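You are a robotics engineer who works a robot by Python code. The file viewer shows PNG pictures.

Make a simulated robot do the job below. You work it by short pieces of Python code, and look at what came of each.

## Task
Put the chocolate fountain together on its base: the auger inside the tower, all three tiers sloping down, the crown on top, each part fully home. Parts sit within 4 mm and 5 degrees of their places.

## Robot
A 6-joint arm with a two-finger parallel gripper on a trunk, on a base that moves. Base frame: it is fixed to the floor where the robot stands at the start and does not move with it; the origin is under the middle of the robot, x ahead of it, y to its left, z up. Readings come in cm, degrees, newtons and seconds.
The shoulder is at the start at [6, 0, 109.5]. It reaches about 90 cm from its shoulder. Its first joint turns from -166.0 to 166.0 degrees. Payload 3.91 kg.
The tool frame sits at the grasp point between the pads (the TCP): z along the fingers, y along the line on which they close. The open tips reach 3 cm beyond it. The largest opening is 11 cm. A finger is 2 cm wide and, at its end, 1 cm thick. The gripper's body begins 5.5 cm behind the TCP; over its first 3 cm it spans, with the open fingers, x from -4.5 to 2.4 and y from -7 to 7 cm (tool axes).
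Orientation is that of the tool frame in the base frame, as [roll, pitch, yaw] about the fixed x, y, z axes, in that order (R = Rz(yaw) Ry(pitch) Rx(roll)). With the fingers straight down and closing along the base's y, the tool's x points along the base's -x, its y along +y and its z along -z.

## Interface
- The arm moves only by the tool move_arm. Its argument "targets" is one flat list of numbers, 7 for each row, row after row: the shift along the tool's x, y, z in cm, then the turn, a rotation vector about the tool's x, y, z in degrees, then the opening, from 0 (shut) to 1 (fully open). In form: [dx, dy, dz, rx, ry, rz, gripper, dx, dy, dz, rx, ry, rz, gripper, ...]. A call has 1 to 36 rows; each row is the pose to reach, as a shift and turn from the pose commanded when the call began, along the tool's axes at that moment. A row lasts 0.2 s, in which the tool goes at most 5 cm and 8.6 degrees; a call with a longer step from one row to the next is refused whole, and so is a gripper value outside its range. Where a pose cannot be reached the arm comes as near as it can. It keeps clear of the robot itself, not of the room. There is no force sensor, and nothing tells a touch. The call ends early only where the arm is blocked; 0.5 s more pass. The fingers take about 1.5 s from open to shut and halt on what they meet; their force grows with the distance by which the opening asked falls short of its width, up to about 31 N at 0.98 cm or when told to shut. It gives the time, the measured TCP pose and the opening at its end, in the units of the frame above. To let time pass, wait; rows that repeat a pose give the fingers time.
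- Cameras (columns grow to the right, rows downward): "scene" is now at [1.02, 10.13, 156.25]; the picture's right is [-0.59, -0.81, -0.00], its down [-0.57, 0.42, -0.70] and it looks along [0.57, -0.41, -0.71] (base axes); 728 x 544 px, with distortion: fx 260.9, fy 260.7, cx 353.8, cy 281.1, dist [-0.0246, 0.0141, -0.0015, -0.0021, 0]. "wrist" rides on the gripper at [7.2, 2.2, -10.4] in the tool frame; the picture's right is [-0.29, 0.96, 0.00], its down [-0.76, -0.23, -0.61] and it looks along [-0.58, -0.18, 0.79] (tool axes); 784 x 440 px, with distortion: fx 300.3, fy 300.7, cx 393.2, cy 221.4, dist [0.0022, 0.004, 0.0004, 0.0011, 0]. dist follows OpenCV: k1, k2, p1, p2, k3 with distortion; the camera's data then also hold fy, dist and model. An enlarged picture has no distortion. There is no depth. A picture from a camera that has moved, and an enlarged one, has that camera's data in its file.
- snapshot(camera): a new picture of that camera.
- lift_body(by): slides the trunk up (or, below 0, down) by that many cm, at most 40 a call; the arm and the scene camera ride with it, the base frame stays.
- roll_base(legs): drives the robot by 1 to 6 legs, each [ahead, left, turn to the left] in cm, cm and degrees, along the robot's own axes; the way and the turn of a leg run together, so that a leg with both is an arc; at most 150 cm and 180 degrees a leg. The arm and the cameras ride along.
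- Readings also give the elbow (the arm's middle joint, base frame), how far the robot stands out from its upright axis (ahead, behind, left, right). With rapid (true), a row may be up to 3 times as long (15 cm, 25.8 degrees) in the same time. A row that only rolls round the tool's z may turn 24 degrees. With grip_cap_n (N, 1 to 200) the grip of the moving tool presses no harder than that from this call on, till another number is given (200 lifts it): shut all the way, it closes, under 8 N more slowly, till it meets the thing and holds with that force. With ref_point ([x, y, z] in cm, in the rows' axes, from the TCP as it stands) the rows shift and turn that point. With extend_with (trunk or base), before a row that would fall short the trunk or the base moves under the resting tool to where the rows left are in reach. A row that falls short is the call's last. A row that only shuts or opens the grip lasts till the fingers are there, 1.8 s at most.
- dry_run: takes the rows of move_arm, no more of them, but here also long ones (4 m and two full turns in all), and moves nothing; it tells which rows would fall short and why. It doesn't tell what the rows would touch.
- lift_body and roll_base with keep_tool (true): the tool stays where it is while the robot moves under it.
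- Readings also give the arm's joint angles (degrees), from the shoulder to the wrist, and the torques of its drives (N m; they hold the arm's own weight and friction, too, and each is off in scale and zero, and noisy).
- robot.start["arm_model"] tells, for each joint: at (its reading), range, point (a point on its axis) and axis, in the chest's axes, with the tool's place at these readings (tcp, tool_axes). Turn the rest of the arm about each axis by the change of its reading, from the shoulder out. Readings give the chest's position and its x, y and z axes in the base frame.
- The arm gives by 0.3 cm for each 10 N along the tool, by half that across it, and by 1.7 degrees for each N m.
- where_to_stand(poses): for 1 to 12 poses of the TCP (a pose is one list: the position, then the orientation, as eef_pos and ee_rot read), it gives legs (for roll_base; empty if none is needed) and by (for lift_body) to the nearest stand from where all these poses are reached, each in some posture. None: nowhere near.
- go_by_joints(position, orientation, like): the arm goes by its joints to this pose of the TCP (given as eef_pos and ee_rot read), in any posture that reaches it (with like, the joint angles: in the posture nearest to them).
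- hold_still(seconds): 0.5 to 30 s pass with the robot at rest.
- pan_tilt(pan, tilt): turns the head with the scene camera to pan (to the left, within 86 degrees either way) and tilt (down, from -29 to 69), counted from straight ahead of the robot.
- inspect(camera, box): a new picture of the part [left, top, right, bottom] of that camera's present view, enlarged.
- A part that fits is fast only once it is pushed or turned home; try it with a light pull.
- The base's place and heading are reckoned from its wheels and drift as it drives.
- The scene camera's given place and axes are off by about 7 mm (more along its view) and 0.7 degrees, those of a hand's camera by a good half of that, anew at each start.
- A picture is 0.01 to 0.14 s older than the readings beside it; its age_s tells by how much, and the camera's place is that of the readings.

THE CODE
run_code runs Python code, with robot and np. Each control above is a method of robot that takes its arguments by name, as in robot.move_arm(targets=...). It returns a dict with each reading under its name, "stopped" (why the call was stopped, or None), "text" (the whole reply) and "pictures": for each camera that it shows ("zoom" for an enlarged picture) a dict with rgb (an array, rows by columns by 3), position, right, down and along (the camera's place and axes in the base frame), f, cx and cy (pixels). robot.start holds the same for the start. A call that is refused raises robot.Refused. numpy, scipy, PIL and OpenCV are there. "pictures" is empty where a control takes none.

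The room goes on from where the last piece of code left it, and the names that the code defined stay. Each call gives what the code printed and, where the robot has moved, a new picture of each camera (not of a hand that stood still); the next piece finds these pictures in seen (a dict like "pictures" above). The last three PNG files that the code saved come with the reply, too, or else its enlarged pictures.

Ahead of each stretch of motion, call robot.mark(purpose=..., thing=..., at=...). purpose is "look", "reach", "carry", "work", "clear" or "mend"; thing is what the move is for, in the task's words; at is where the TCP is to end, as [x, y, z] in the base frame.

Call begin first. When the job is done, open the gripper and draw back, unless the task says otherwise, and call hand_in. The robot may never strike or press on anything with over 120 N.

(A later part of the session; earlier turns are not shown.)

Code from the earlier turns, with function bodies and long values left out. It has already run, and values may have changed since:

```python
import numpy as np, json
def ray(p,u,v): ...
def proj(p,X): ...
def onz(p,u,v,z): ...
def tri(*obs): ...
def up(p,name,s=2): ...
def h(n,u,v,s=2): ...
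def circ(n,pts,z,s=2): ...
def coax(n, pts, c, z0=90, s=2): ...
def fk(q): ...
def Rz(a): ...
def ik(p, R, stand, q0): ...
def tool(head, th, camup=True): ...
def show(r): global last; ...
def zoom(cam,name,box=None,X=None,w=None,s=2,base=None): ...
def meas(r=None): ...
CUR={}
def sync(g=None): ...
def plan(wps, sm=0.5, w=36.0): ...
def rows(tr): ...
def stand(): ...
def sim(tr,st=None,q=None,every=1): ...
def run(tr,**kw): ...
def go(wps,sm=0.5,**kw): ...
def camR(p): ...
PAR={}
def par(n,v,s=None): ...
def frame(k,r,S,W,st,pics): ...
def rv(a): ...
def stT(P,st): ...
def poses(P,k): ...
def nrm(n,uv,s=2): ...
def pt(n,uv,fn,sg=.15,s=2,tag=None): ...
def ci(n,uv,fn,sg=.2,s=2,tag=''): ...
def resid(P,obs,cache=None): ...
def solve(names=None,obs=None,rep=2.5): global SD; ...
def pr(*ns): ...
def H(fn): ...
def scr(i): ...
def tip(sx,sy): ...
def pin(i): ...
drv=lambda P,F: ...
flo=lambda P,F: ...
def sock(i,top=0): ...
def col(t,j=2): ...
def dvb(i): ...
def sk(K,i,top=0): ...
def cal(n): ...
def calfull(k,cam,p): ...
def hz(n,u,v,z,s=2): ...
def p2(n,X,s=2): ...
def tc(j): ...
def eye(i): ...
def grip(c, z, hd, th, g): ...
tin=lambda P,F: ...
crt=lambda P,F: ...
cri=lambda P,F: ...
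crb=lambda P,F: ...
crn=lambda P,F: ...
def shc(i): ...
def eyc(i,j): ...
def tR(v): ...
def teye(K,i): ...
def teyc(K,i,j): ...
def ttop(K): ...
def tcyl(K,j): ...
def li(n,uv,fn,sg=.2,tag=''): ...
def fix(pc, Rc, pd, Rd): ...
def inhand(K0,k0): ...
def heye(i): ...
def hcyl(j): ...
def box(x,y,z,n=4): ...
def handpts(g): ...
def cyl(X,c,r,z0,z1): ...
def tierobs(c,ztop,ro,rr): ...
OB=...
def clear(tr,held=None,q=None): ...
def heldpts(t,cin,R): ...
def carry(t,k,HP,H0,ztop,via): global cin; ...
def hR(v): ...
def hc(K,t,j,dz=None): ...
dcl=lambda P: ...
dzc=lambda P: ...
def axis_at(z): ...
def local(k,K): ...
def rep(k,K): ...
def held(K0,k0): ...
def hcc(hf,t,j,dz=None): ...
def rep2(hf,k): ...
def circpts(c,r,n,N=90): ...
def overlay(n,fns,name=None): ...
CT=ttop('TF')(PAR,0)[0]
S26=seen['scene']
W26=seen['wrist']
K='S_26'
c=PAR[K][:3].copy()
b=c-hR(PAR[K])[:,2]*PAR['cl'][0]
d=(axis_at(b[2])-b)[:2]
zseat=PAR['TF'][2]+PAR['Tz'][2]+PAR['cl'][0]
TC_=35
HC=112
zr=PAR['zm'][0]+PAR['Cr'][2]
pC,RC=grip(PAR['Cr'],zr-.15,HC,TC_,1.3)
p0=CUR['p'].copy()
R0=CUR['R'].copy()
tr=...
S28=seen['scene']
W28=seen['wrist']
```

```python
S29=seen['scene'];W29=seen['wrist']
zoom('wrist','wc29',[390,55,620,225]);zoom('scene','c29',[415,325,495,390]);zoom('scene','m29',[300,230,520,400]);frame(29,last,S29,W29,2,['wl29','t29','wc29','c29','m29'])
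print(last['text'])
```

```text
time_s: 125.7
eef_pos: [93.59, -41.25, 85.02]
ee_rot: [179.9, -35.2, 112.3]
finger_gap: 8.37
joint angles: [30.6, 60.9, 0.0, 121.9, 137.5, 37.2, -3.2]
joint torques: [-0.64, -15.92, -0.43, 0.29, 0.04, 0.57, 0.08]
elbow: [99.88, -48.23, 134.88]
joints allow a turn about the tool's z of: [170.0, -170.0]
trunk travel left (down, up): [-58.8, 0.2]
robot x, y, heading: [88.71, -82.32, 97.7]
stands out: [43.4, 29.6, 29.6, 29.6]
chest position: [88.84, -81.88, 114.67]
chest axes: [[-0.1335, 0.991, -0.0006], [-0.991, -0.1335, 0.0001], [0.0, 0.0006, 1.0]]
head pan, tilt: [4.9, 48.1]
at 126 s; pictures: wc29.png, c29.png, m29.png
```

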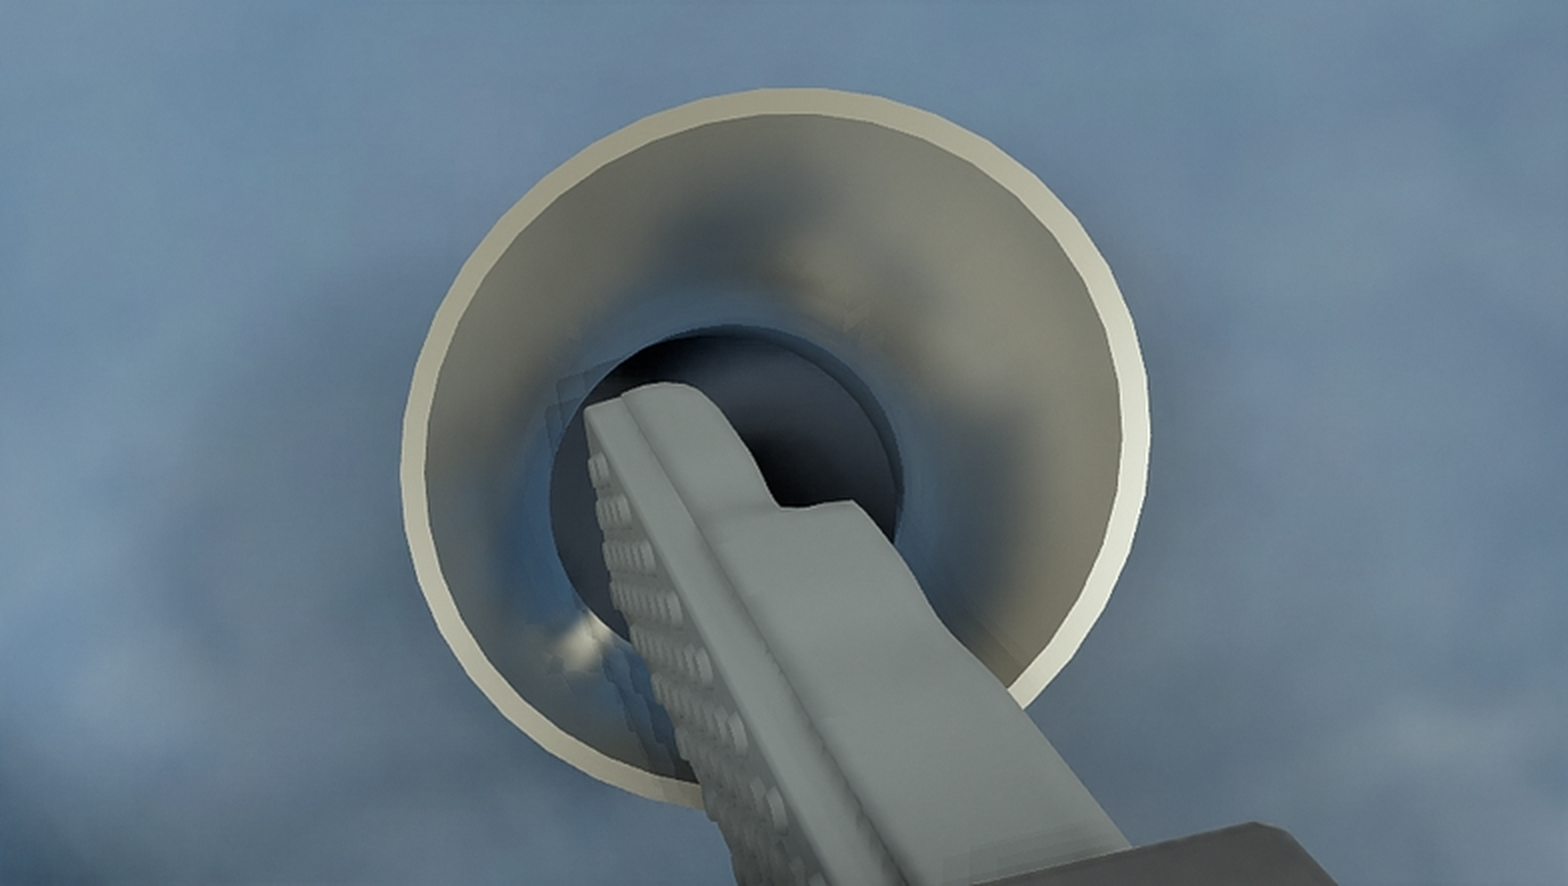

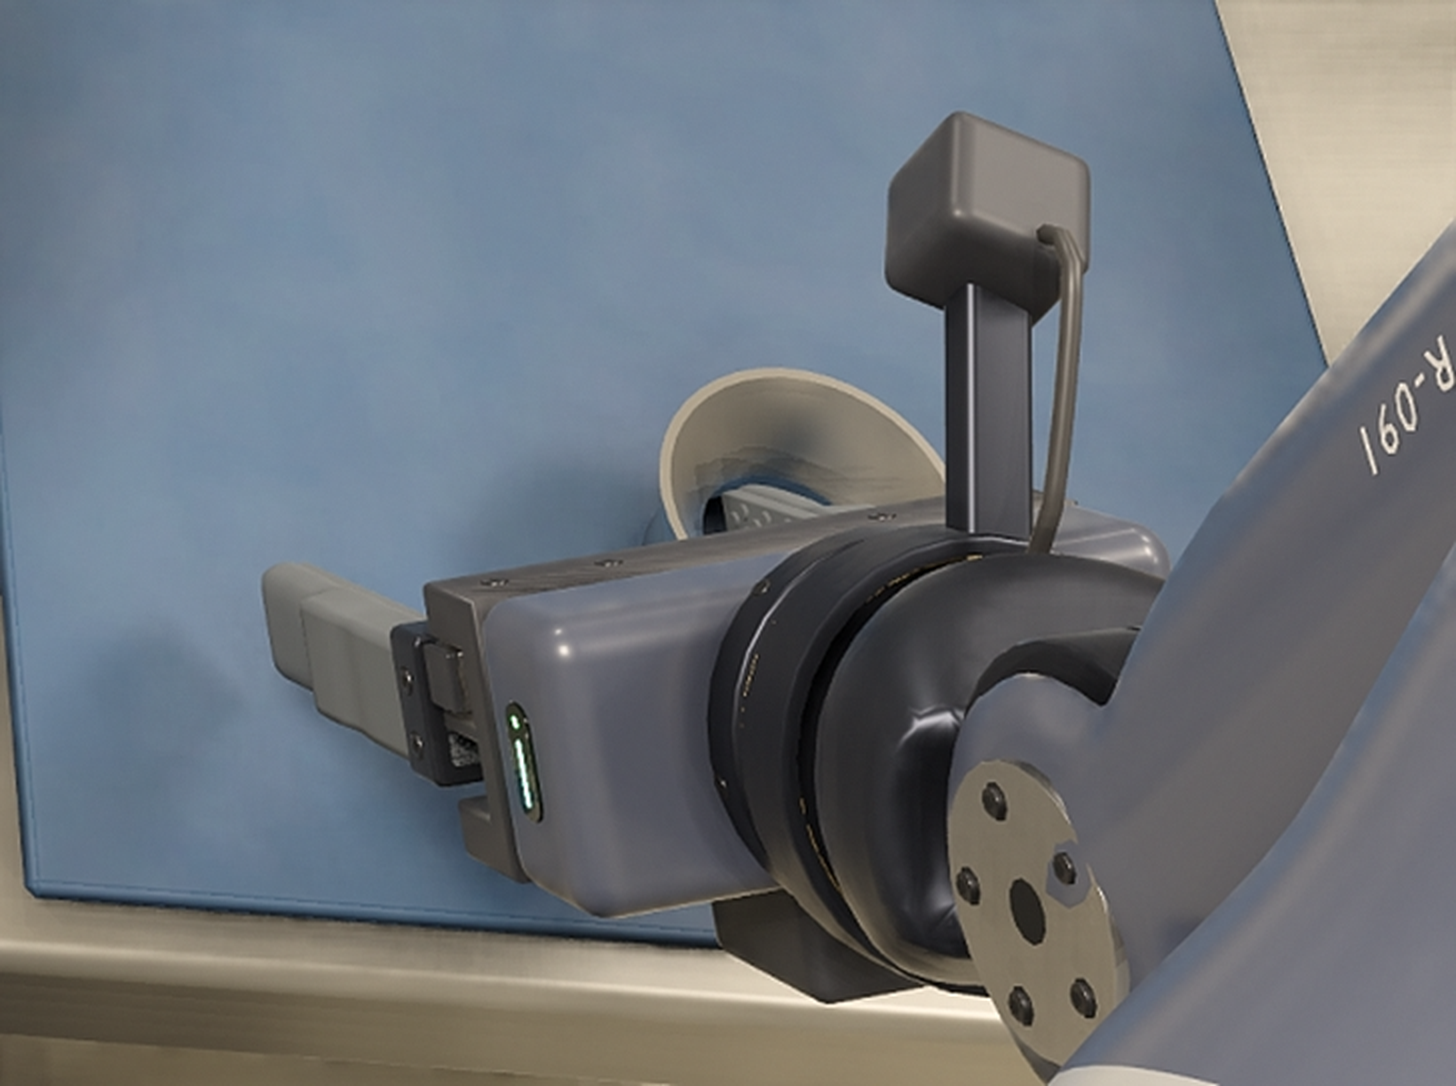

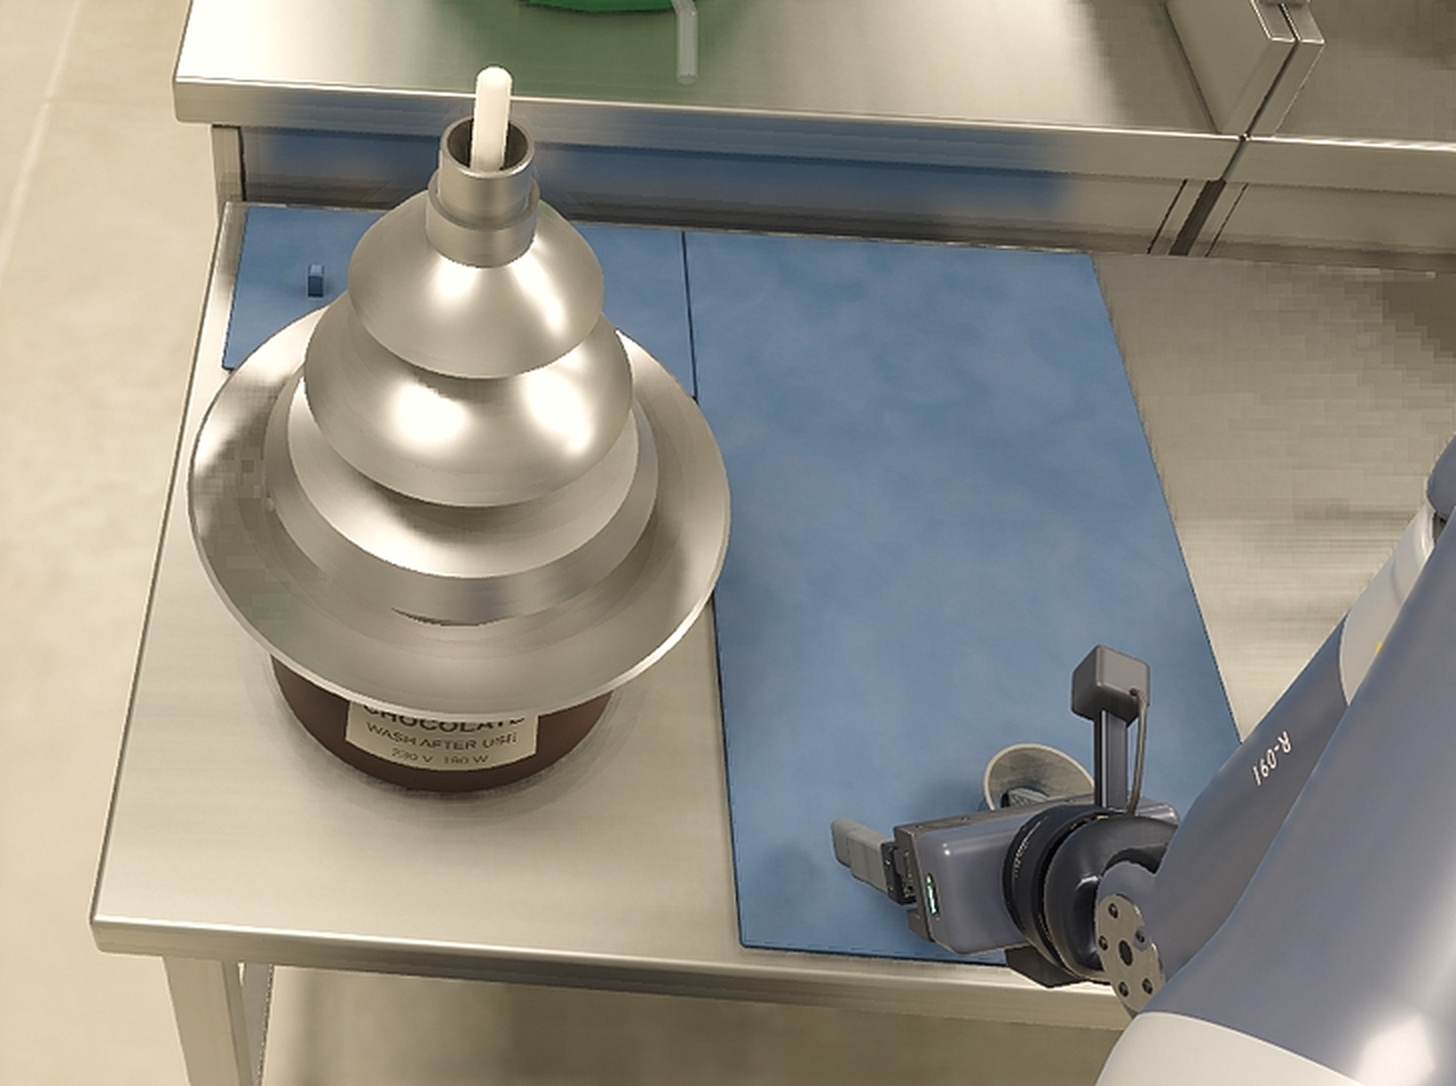

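```python
K='C29';par(K,[97.5,-38,84.1,0,0],[3,3,1,5,5])
def crc(K,j):
    def f(P,F):
        n=hR(P[K])[:,2];d={3:0,4:0,5:P['Cr'][2],7:P['Cr'][2]-P['Cr'][6]}[j];return P[K][:3]-n*d,P['Cr'][j],n
    return f
ci('wc29',[(400,465),(800,87),(1151,430),(620,787),(500,222),(1060,667)],crc(K,3),.4);ci('wc29',[(425,465),(800,113),(1122,430),(620,763)],crc(K,4),.4);ci('wc29',[(551,495),(730,324),(903,490)],crc(K,7),.4)
ci('c29',[(659,475),(778,367),(900,418)],crc(K,3),.25)
ci('t29',[(594,222),(721,226),(658,265)],ttop('TF'),.25);ci('wl28',[(448,420),(668,199),(828,355),(612,563)],ttop('TF'),.4)
for t,KK,z in (('Tl','fL',102.4),('Tm','fM',108.4),('Ts','fS',114.4)): par(KK,[*CT[:2],z,0,0],[.06,.06,1,3,3])
ci('t29',[(308,705),(923,735),(620,967),(420,896),(820,912)],hc('fL','Tl',4,dzc),.3)
ci('t29',[(370,585),(885,605),(632,788),(450,726),(800,743)],hc('fM','Tm',4,dzc),.3)
ci('t29',[(440,428),(839,445),(645,588),(500,534),(780,548)],hc('fS','Ts',4,dzc),.3)
ci('wl28',[(700,724),(958,470),(560,660)],hc('fS','Ts',2),.6);ci('t29',[(565,295),(738,298),(650,356)],hc('fS','Ts',2),.3)
solve();pr(K,'Cr','TF','fL','fM','fS');print('seat heights',PAR['TF'][2]+PAR['Tz'][:3]+PAR['cl'][0])
Tp,TR=poses(PAR,29)['tool'];print('crown in hand',TR.T@(PAR[K][:3]-Tp),'moved',PAR[K][:2]-PAR['Cr'][:2],'rim z when flat',PAR['zm'][0]+PAR['Cr'][2])
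```

```text
it 3 rms 0.44
  big we10  [-0.3 -3.2]
  big wt15  [-0.6  2.7]
C29 [ 97.92 -37.74  84.06   0.14  -0.16] +- [0.04 0.05 0.08 0.84 0.7 ]
Cr [ 93.27 -40.64   3.61   2.9    2.69   2.24   1.73   1.56] +- [0.03 0.03 0.06 0.01 0.01 0.03 0.1  0.02]
TF [ 66.82 -33.02  92.56  -0.02  -0.12  98.2 ] +- [0.05 0.06 0.06 0.14 0.11 3.  ]
fL [ 66.81 -33.01 102.53   0.56   0.36] +- [0.05 0.06 0.16 2.28 0.88]
fM [ 66.78 -33.02 108.36  -0.36  -0.38] +- [0.05 0.06 0.14 2.31 0.89]
fS [ 66.77 -32.96 114.51   1.29   0.16] +- [0.03 0.03 0.09 1.36 0.66]
seat heights [102.35 108.37 114.36]
crown in hand [0.79 5.4  1.62] moved [4.65 2.9 ] rim z when flat 84.06278174217576
at 126 s; pictures: none, as the robot has not moved
```

```python
cc=PAR['C29'][:2].copy()
pC,RC=grip(cc,zr-.15,HC,TC_,1.3)
robot.mark(purpose='mend',thing='crown',at=[float(x) for x in pC.round(1)])
p0=CUR['p'].copy()
OB['crown']=[(cc,2.95,80,84.1)]
tr=plan([(p0+[0,0,4],None,8.4,6),(pC+[0,0,4],RC,8.4,8),(pC+[0,0,3],RC,8.4,6)],sm=.4)
print([(p-p0).round(1).tolist() for p,R,g in tr]);clear(tr[4:])
r=run(tr)
zoom('wrist','wl30',[270,90,520,270])
```

```text
[[0.0, 0.0, 0.3], [0.0, 0.0, 1.1], [0.0, 0.0, 2.3], [0.1, 0.1, 3.4], [0.7, 0.4, 3.9], [1.9, 1.2, 4.0], [3.3, 2.0, 4.0], [4.3, 2.7, 3.8], [4.6, 2.9, 3.3], [4.7, 2.9, 3.0]]
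6 rows, max dq 9 end q [ 36.  54. 116. 117.  30.  15.] {('fing', 'crown'): (1.5, 5)}
{'stopped': None, 'time_s': 128.0, 'eef_pos': [98.27, -38.39, 88.02], 'ee_rot': [-180.0, -35.2, 112.3], 'finger_gap': 8.37, 'joint angles': [36.6, 54.4, 0.0, 116.2, 116.3, 30.1, 14.8], 'joint torques': [-0.48, -16.02, -0.28, -1.08, 0.17, 0.68, 0.0], 'robot x, y, heading': [88.71, -82.32, 97.7], 'chest position': [88.85, -81.88, 114.67]}
off [0.07 0.04 0.06] [0.19 0.08 0.3 ]
at 128 s; pictures: scene, wrist, wl30.png
```

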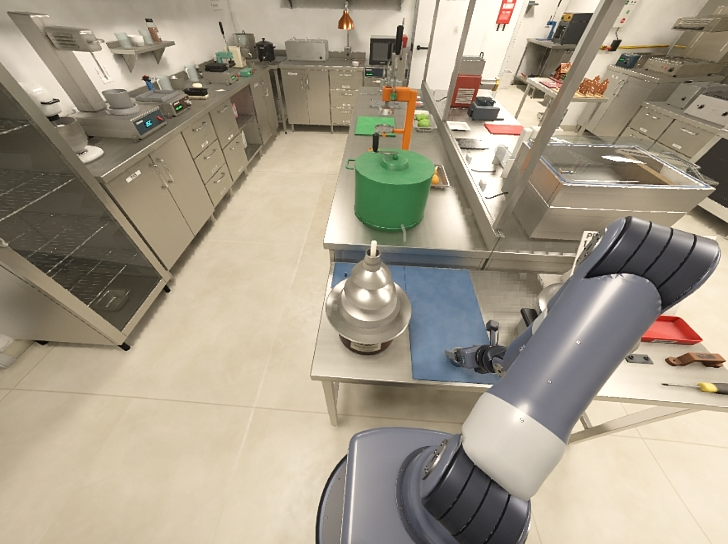

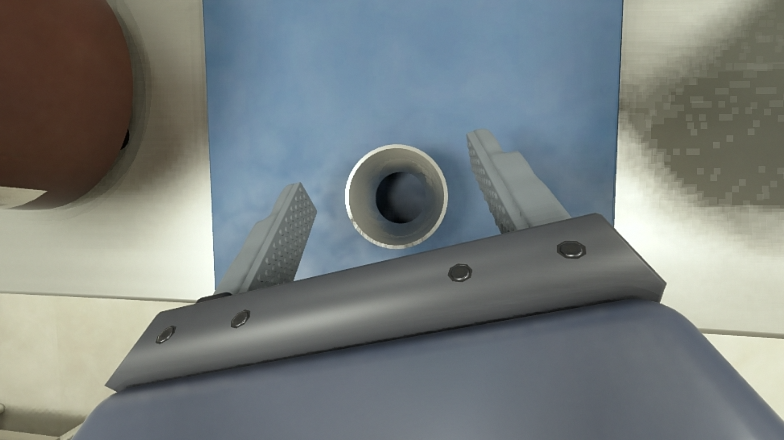

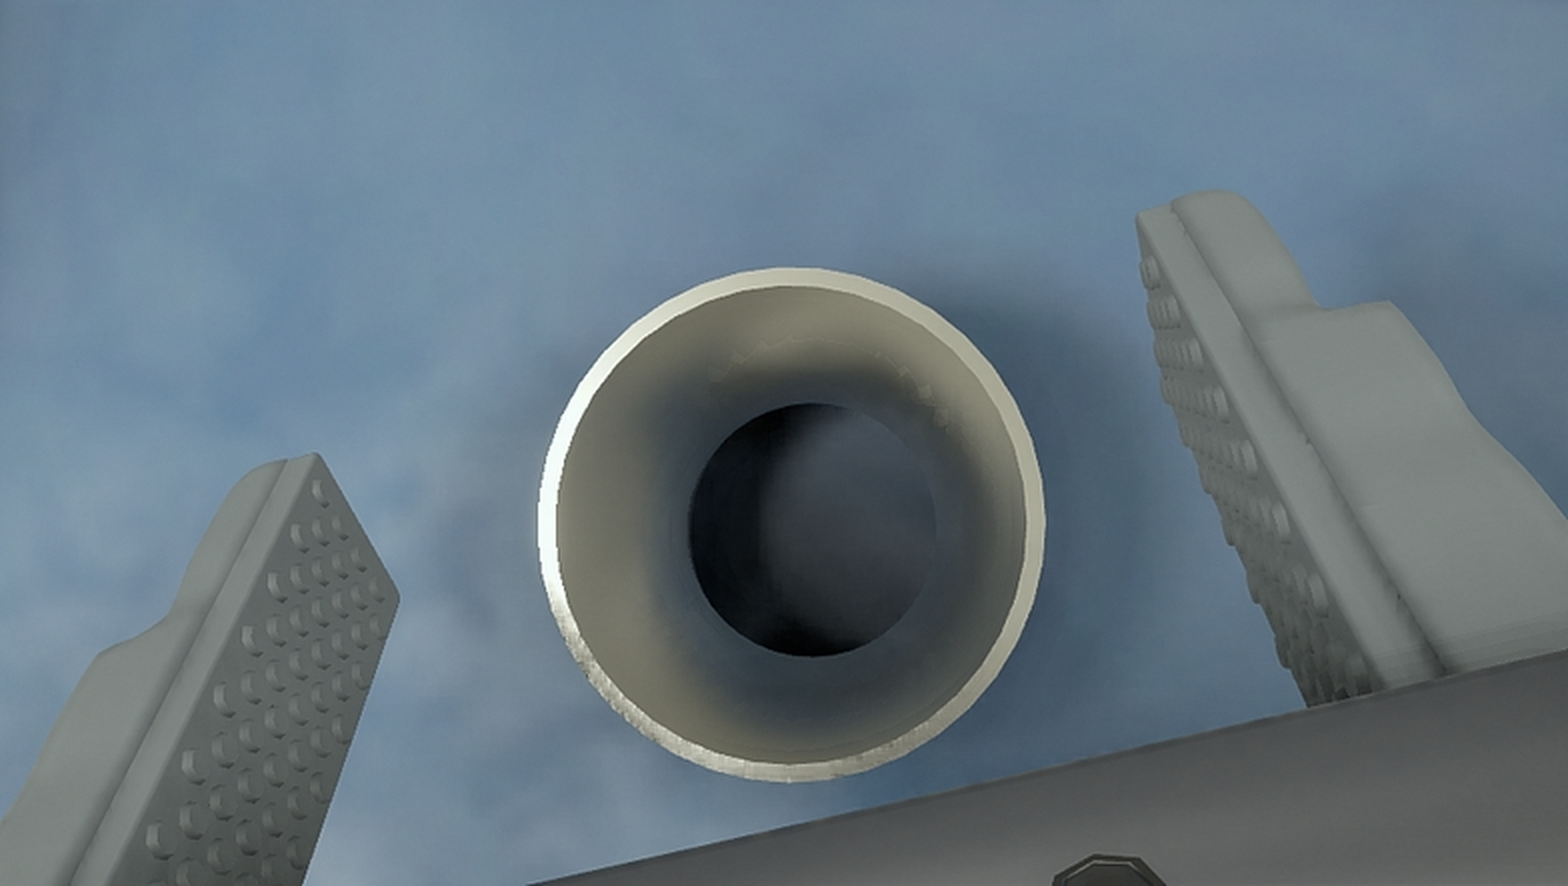

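```python
S30=seen['scene'];W30=seen['wrist'];frame(30,last,S30,W30,2,['wl30'])
K='C30';par(K,[*cc,zr,0,0],[3,3,.05,.05,.05])
ci('wl30',[(537,525),(795,266),(1046,520),(790,783)],crc(K,3),.4);ci('wl30',[(556,525),(795,285),(1026,520),(790,764)],crc(K,4),.4);ci('wl30',[(688,530),(812,402),(936,528),(812,657)],crc(K,7),.4)
local(30,K);pr(K);Tp,TR=poses(PAR,30)['tool']
d=PAR[K][:2]-(Tp+TR[:,2]*1.3)[:2];print(d)
if np.linalg.norm(d)<.5:
    robot.mark(purpose='reach',thing='crown',at=[float(x) for x in pC.round(1)])
    r=go([(pC+[*d,0],None,7.2,5)],sm=.4)
    r=run([(CUR['p'],CUR['R'],0.)],grip_cap_n=22)
    zoom('wrist','wl31',[270,90,520,270]);zoom('scene','c31',[425,320,505,385])
```

```text
it 1 rms 0.34
C30 [ 97.99 -37.76  84.05   0.    -0.  ] +- [0.05 0.05 0.04 0.05 0.05]
[ 0.03 -0.06]
{'stopped': None, 'time_s': 129.8, 'eef_pos': [98.24, -38.52, 85.18], 'ee_rot': [-179.9, -35.0, 112.1], 'finger_gap': 7.12, 'joint angles': [36.6, 59.9, 0.0, 114.5, 121.6, 31.8, 8.6], 'joint torques': [-0.3, -16.89, -0.32, -0.55, 0.1, 0.65, -0.01], 'robot x, y, heading': [88.71, -82.32, 97.7], 'chest position': [88.84, -81.88, 114.67]}
off [ 0.01 -0.02  0.22] [-0.03  0.08  0.16]
{'stopped': None, 'time_s': 131.2, 'eef_pos': [98.28, -38.35, 85.15], 'ee_rot': [-179.7, -35.0, 112.1], 'finger_gap': 5.59, 'joint angles': [36.6, 60.0, 0.0, 114.2, 121.3, 31.7, 8.9], 'joint torques': [-0.33, -16.44, -0.36, -1.07, 0.11, 0.6, 0.03], 'robot x, y, heading': [88.71, -82.32, 97.7], 'chest position': [88.85, -81.88, 114.67]}
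off [0.05 0.15 0.19] [-0.09  0.23  0.27]
at 131 s; pictures: scene, wrist, wl31.png, c31.png
```

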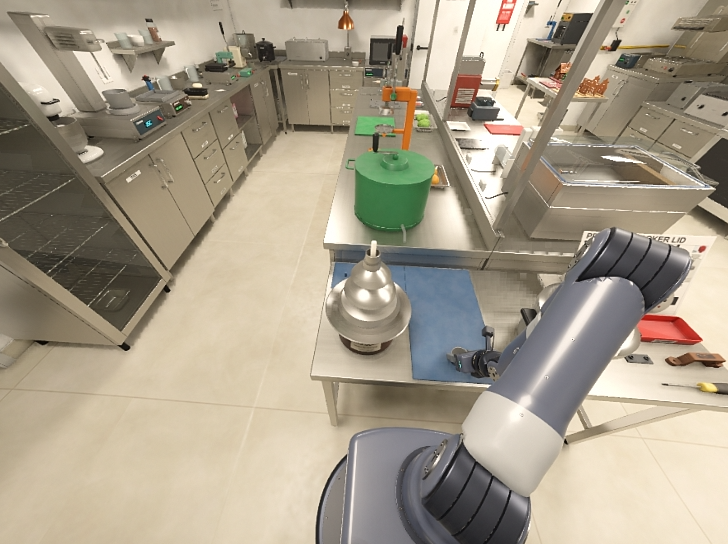

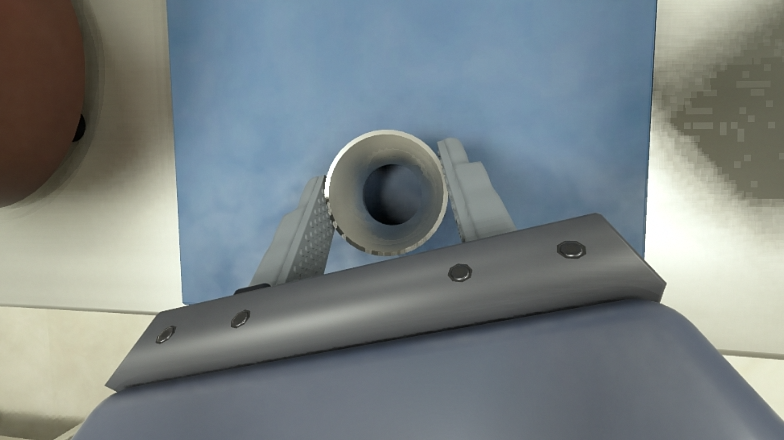

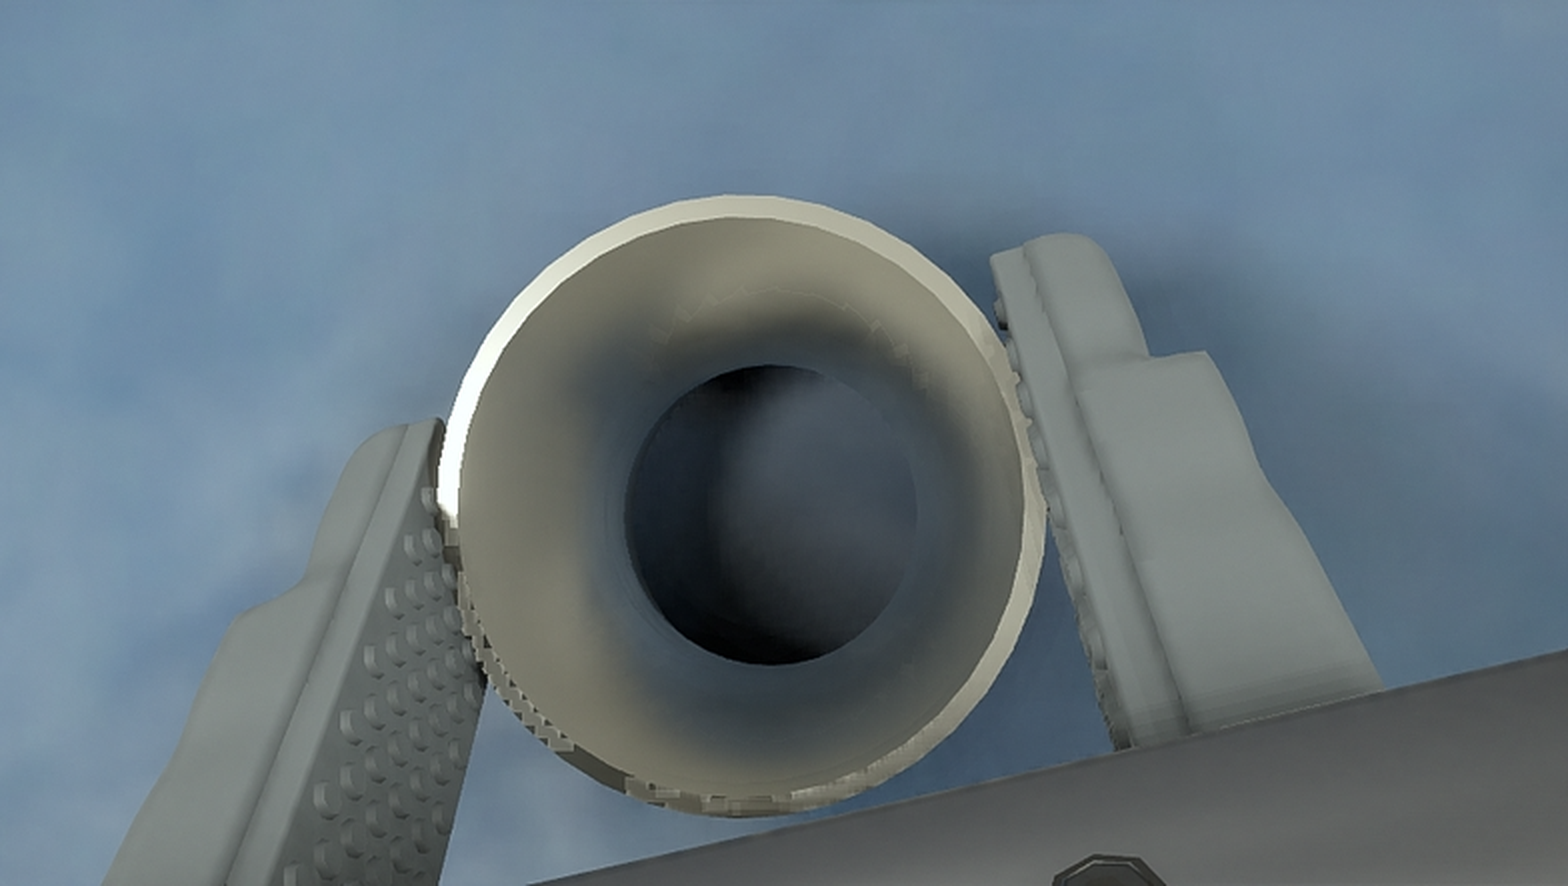

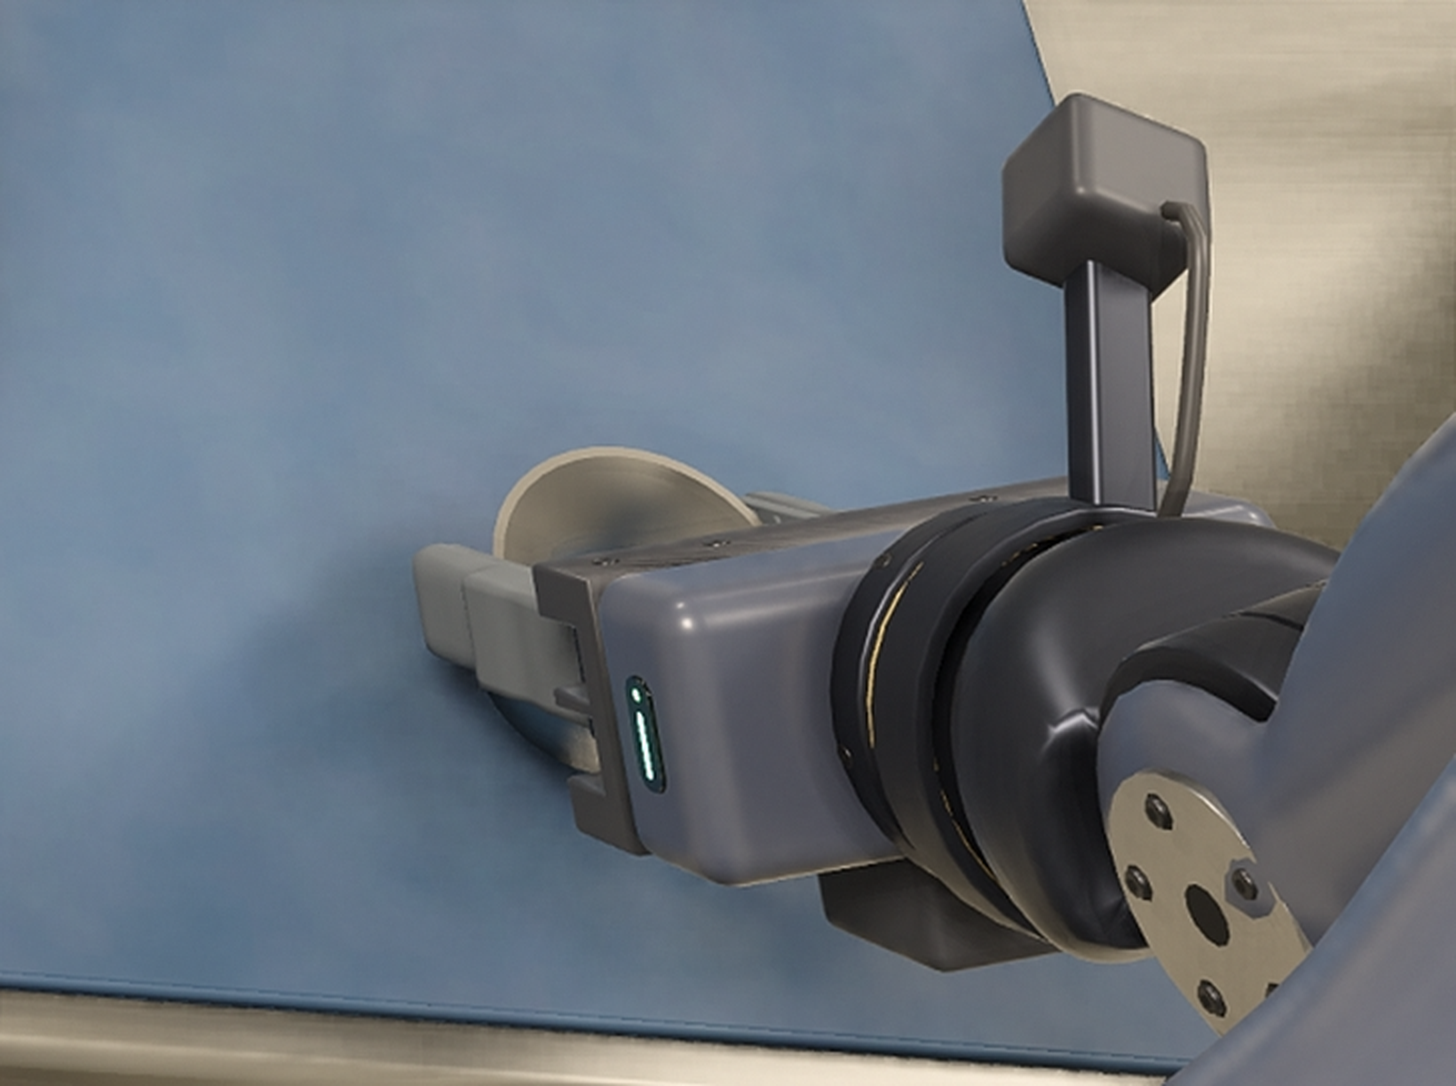

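```python
S31=seen['scene'];W31=seen['wrist'];frame(31,last,S31,W31,2,['wl31','c31'])
K='C31';par(K,[*PAR['C30'][:2],zr,0,0],[1,1,.08,1,1])
ci('wl31',[(438,490),(745,194),(760,817),(950,735)],crc(K,3),.4);ci('wl31',[(459,490),(745,216),(1025,505)],crc(K,4),.4);ci('wl31',[(625,512),(772,364),(917,512),(772,665)],crc(K,7),.4)
local(31,K);pr(K);Tp,TR=poses(PAR,31)['tool'];cin=TR.T@(PAR[K][:3]-Tp);print(cin)
CT=ttop('TF')(PAR,0)[0];A=CT[:2];u=(PAR[K][:2]-A)/np.linalg.norm(PAR[K][:2]-A)
def atc(c,z,hd):
    R=tool(hd,TC_);return np.r_[c[:2],z]-R@cin,R
zt=CT[2]+PAR['Cr'][2]+.7
W=[(CUR['p']+[0,0,3],None,0,7)]+[(*atc(A+u*d,z,HC+(150-HC)*f),0,v) for d,z,f,v in [(27,103,.2,18),(12,123.5,.72,18),(4.5,126.2,.92,14)]]+[(*atc(A,125.8,150),0,8),(*atc(A,zt,150),0,4.5)]
tr=plan(W,sm=.6);OB.pop('crown')
hp=np.array([cin+CUR['R'].T@np.array([rad*np.cos(a),rad*np.sin(a),dz]) for rad,dz in [(2.9,0),(1.56,-1.9),(1.9,-3.6),(2.24,-3.6)] for a in np.arange(0,6.28,.2)])
clear([(p,R,5.6) for p,R,g in tr],held=hp)
robot.mark(purpose='carry',thing='crown',at=[float(x) for x in atc(A,119.2,150)[0].round(1)])
r=run(tr)
zoom('wrist','wl32',[270,90,520,270]);zoom('scene','t32',[340,215,420,285])
```

```text
it 2 rms 0.3
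C31 [ 98.   -37.7   84.1   -0.03  -0.12] +- [0.05 0.05 0.05 0.59 0.56]
[0.06 0.01 1.25]
28 rows, max dq 14 end q [ -8.  15.  90.  30.  53. 122.] {('fing', 'table'): (1.63, 0), ('held', 'table'): (0.07, 0), ('held', 'tower'): (0.74, 27), ('fing', 'tower'): (2.1, 27), ('held', 'S'): (3.26, 27)}
{'stopped': None, 'time_s': 138.0, 'eef_pos': [67.44, -33.36, 122.34], 'ee_rot': [-179.9, -35.1, 150.0], 'finger_gap': 5.59, 'joint angles': [-7.9, 14.7, 0.0, 90.3, 30.7, 52.5, 121.3], 'joint torques': [-0.08, -11.79, -0.48, -8.08, 0.42, -0.36, 0.0], 'robot x, y, heading': [88.71, -82.32, 97.7], 'chest position': [88.84, -81.94, 114.65]}
off [ 0.01  0.04 -0.01] [-0.02  0.13  0.06]
at 138 s; pictures: scene, wrist, wl32.png, t32.png
```

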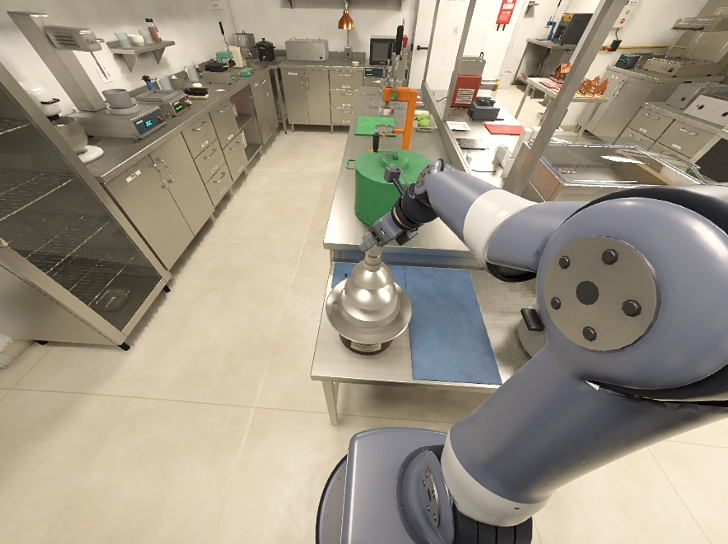

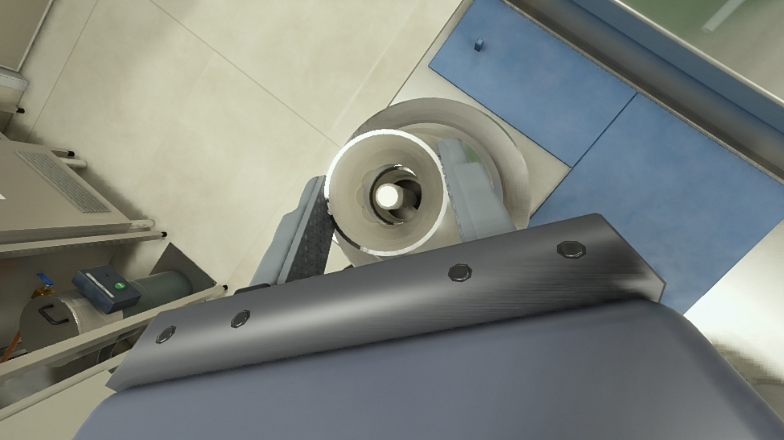

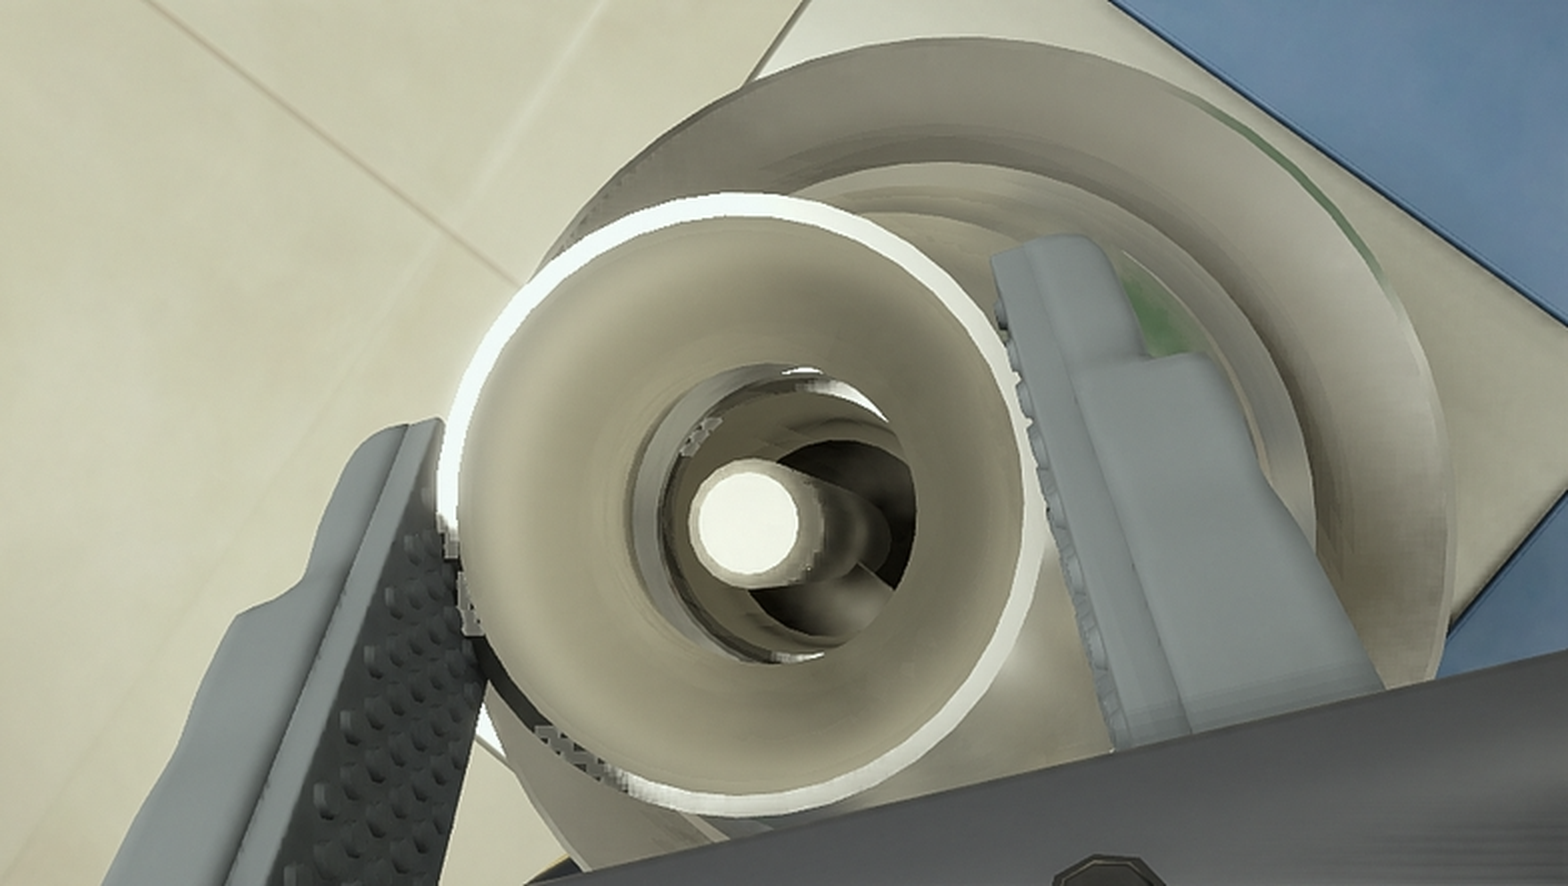

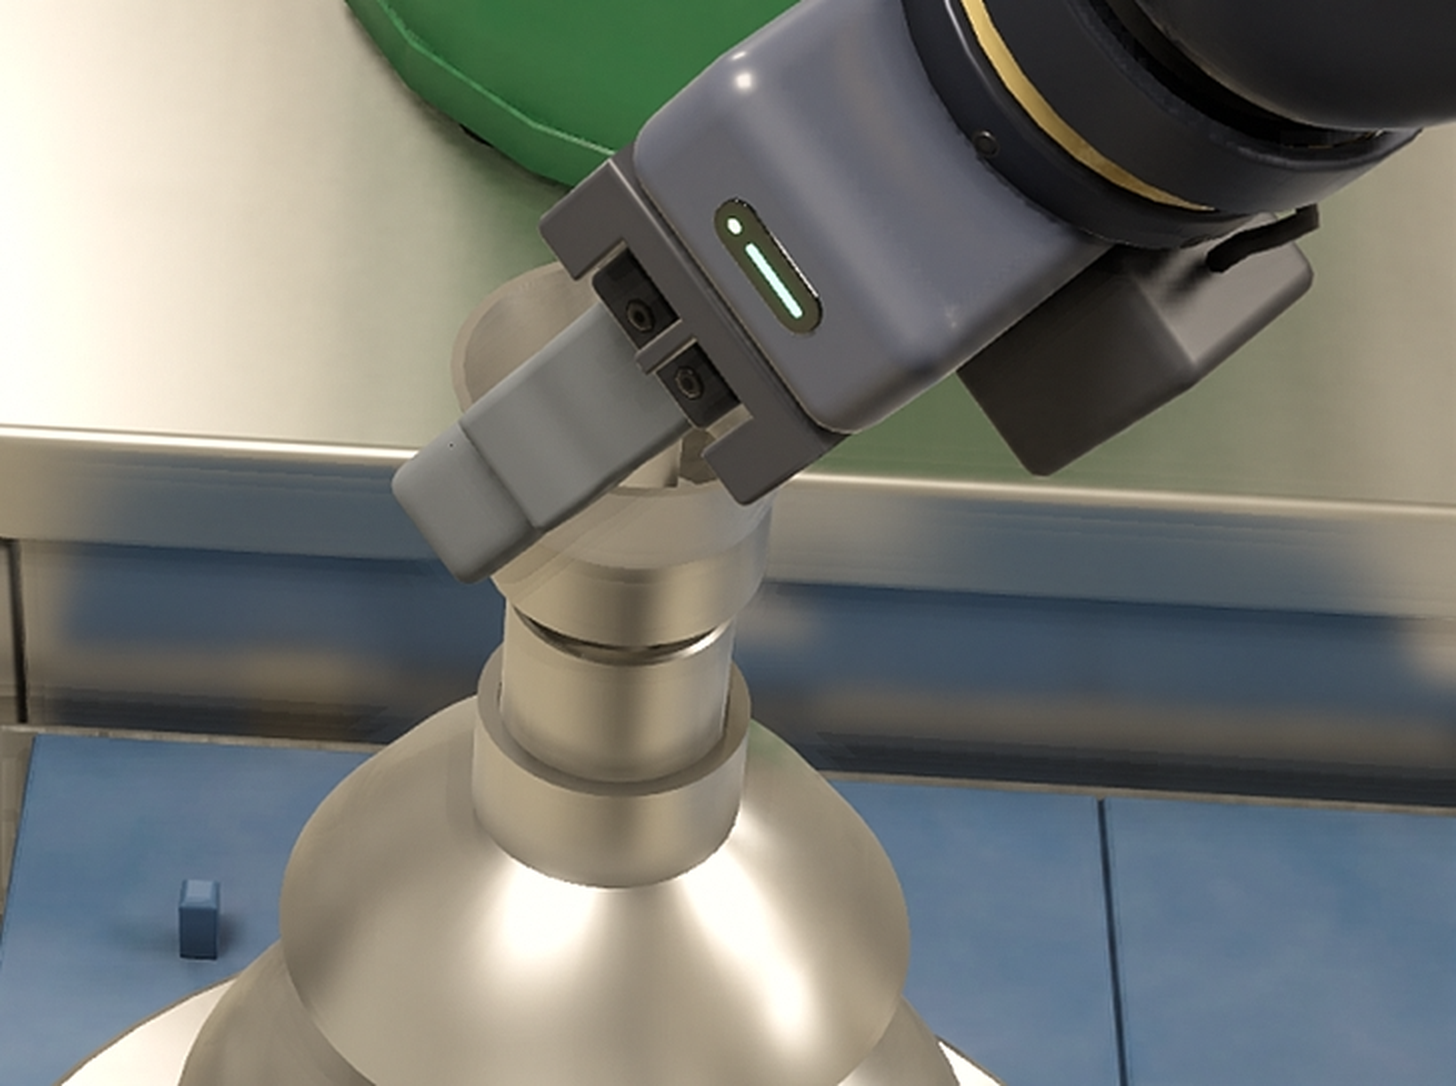

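```python
S32=seen['scene'];W32=seen['wrist'];frame(32,last,S32,W32,2,['wl32','t32'])
K='C32';par(K,[*A,zt,0,0],[1,1,1,1,1])
ci('wl32',[(438,490),(745,193),(760,816),(950,734)],crc(K,3),.4);ci('wl32',[(459,490),(745,216),(1024,505)],crc(K,4),.4);ci('wl32',[(625,512),(772,363),(917,512),(772,664)],crc(K,7),.4)
ci('t32',[(451,360),(530,272)],crc(K,3),.3);ci('t32',[(630,646),(530,616),(720,625)],crc(K,5),.3)
ci('wl32',[(673,520),(800,390)],ttop('TF'),.6);pt('wl32',(748,523),'At',.4)
li('t32',[(506,620),(502,690),(735,640),(729,700)],tcyl('TF',3),.25)
par('cd',[1.2]);ci('c8',[(330,417),(420,447),(490,530)],lambda P,F:(np.array([P['Cr'][0],P['Cr'][1],P['zm'][0]+P['cd'][0]]),P['Cr'][7]),.3)
solve();pr(K,'cd','Cr');c=PAR[K][:3].copy();b=c-hR(PAR[K])[:,2]*PAR['Cr'][2];CT=ttop('TF')(PAR,0)[0];print('bottom - tower top',b-CT)
```

```text
it 2 rms 0.43
  big we10  [-0.3 -3.2]
  big wt15  [-0.6  2.7]
C32 [ 66.76 -32.98 121.35   0.22  -0.01] +- [0.03 0.03 0.07 0.61 0.57]
cd [0.79] +- [0.13]
Cr [ 93.27 -40.64   3.61   2.9    2.69   2.24   1.69   1.58] +- [0.03 0.03 0.05 0.01 0.01 0.03 0.08 0.01]
bottom - tower top [-0.01  0.04  0.69]
at 138 s; pictures: none, as the robot has not moved
```

```python
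robot.mark(purpose='work',thing='crown',at=[67.4,-33.4,120.4])
p0=CUR['p'].copy();z0=meas()[0][2]
r=go([(p0+[0,-.03,-2.1],None,0,1.8)],sm=.3)
print('went',meas()[0][2]-z0)
zoom('wrist','wl33',[270,90,520,270]);zoom('scene','t33',[340,215,420,285])
```

```text
{'stopped': None, 'time_s': 140.0, 'eef_pos': [67.42, -33.39, 120.24], 'ee_rot': [-179.9, -35.1, 150.0], 'finger_gap': 5.59, 'joint angles': [-7.9, 16.0, 0.0, 92.5, 32.2, 49.5, 119.0], 'joint torques': [-0.33, -10.96, -0.68, -7.15, 0.6, -0.46, 0.04], 'robot x, y, heading': [88.71, -82.32, 97.7], 'chest position': [88.84, -81.94, 114.65]}
off [-0.01  0.04 -0.01] [-0.02  0.13  0.06]
went -2.1000000000000085
at 140 s; pictures: scene, wrist, wl33.png, t33.png
```

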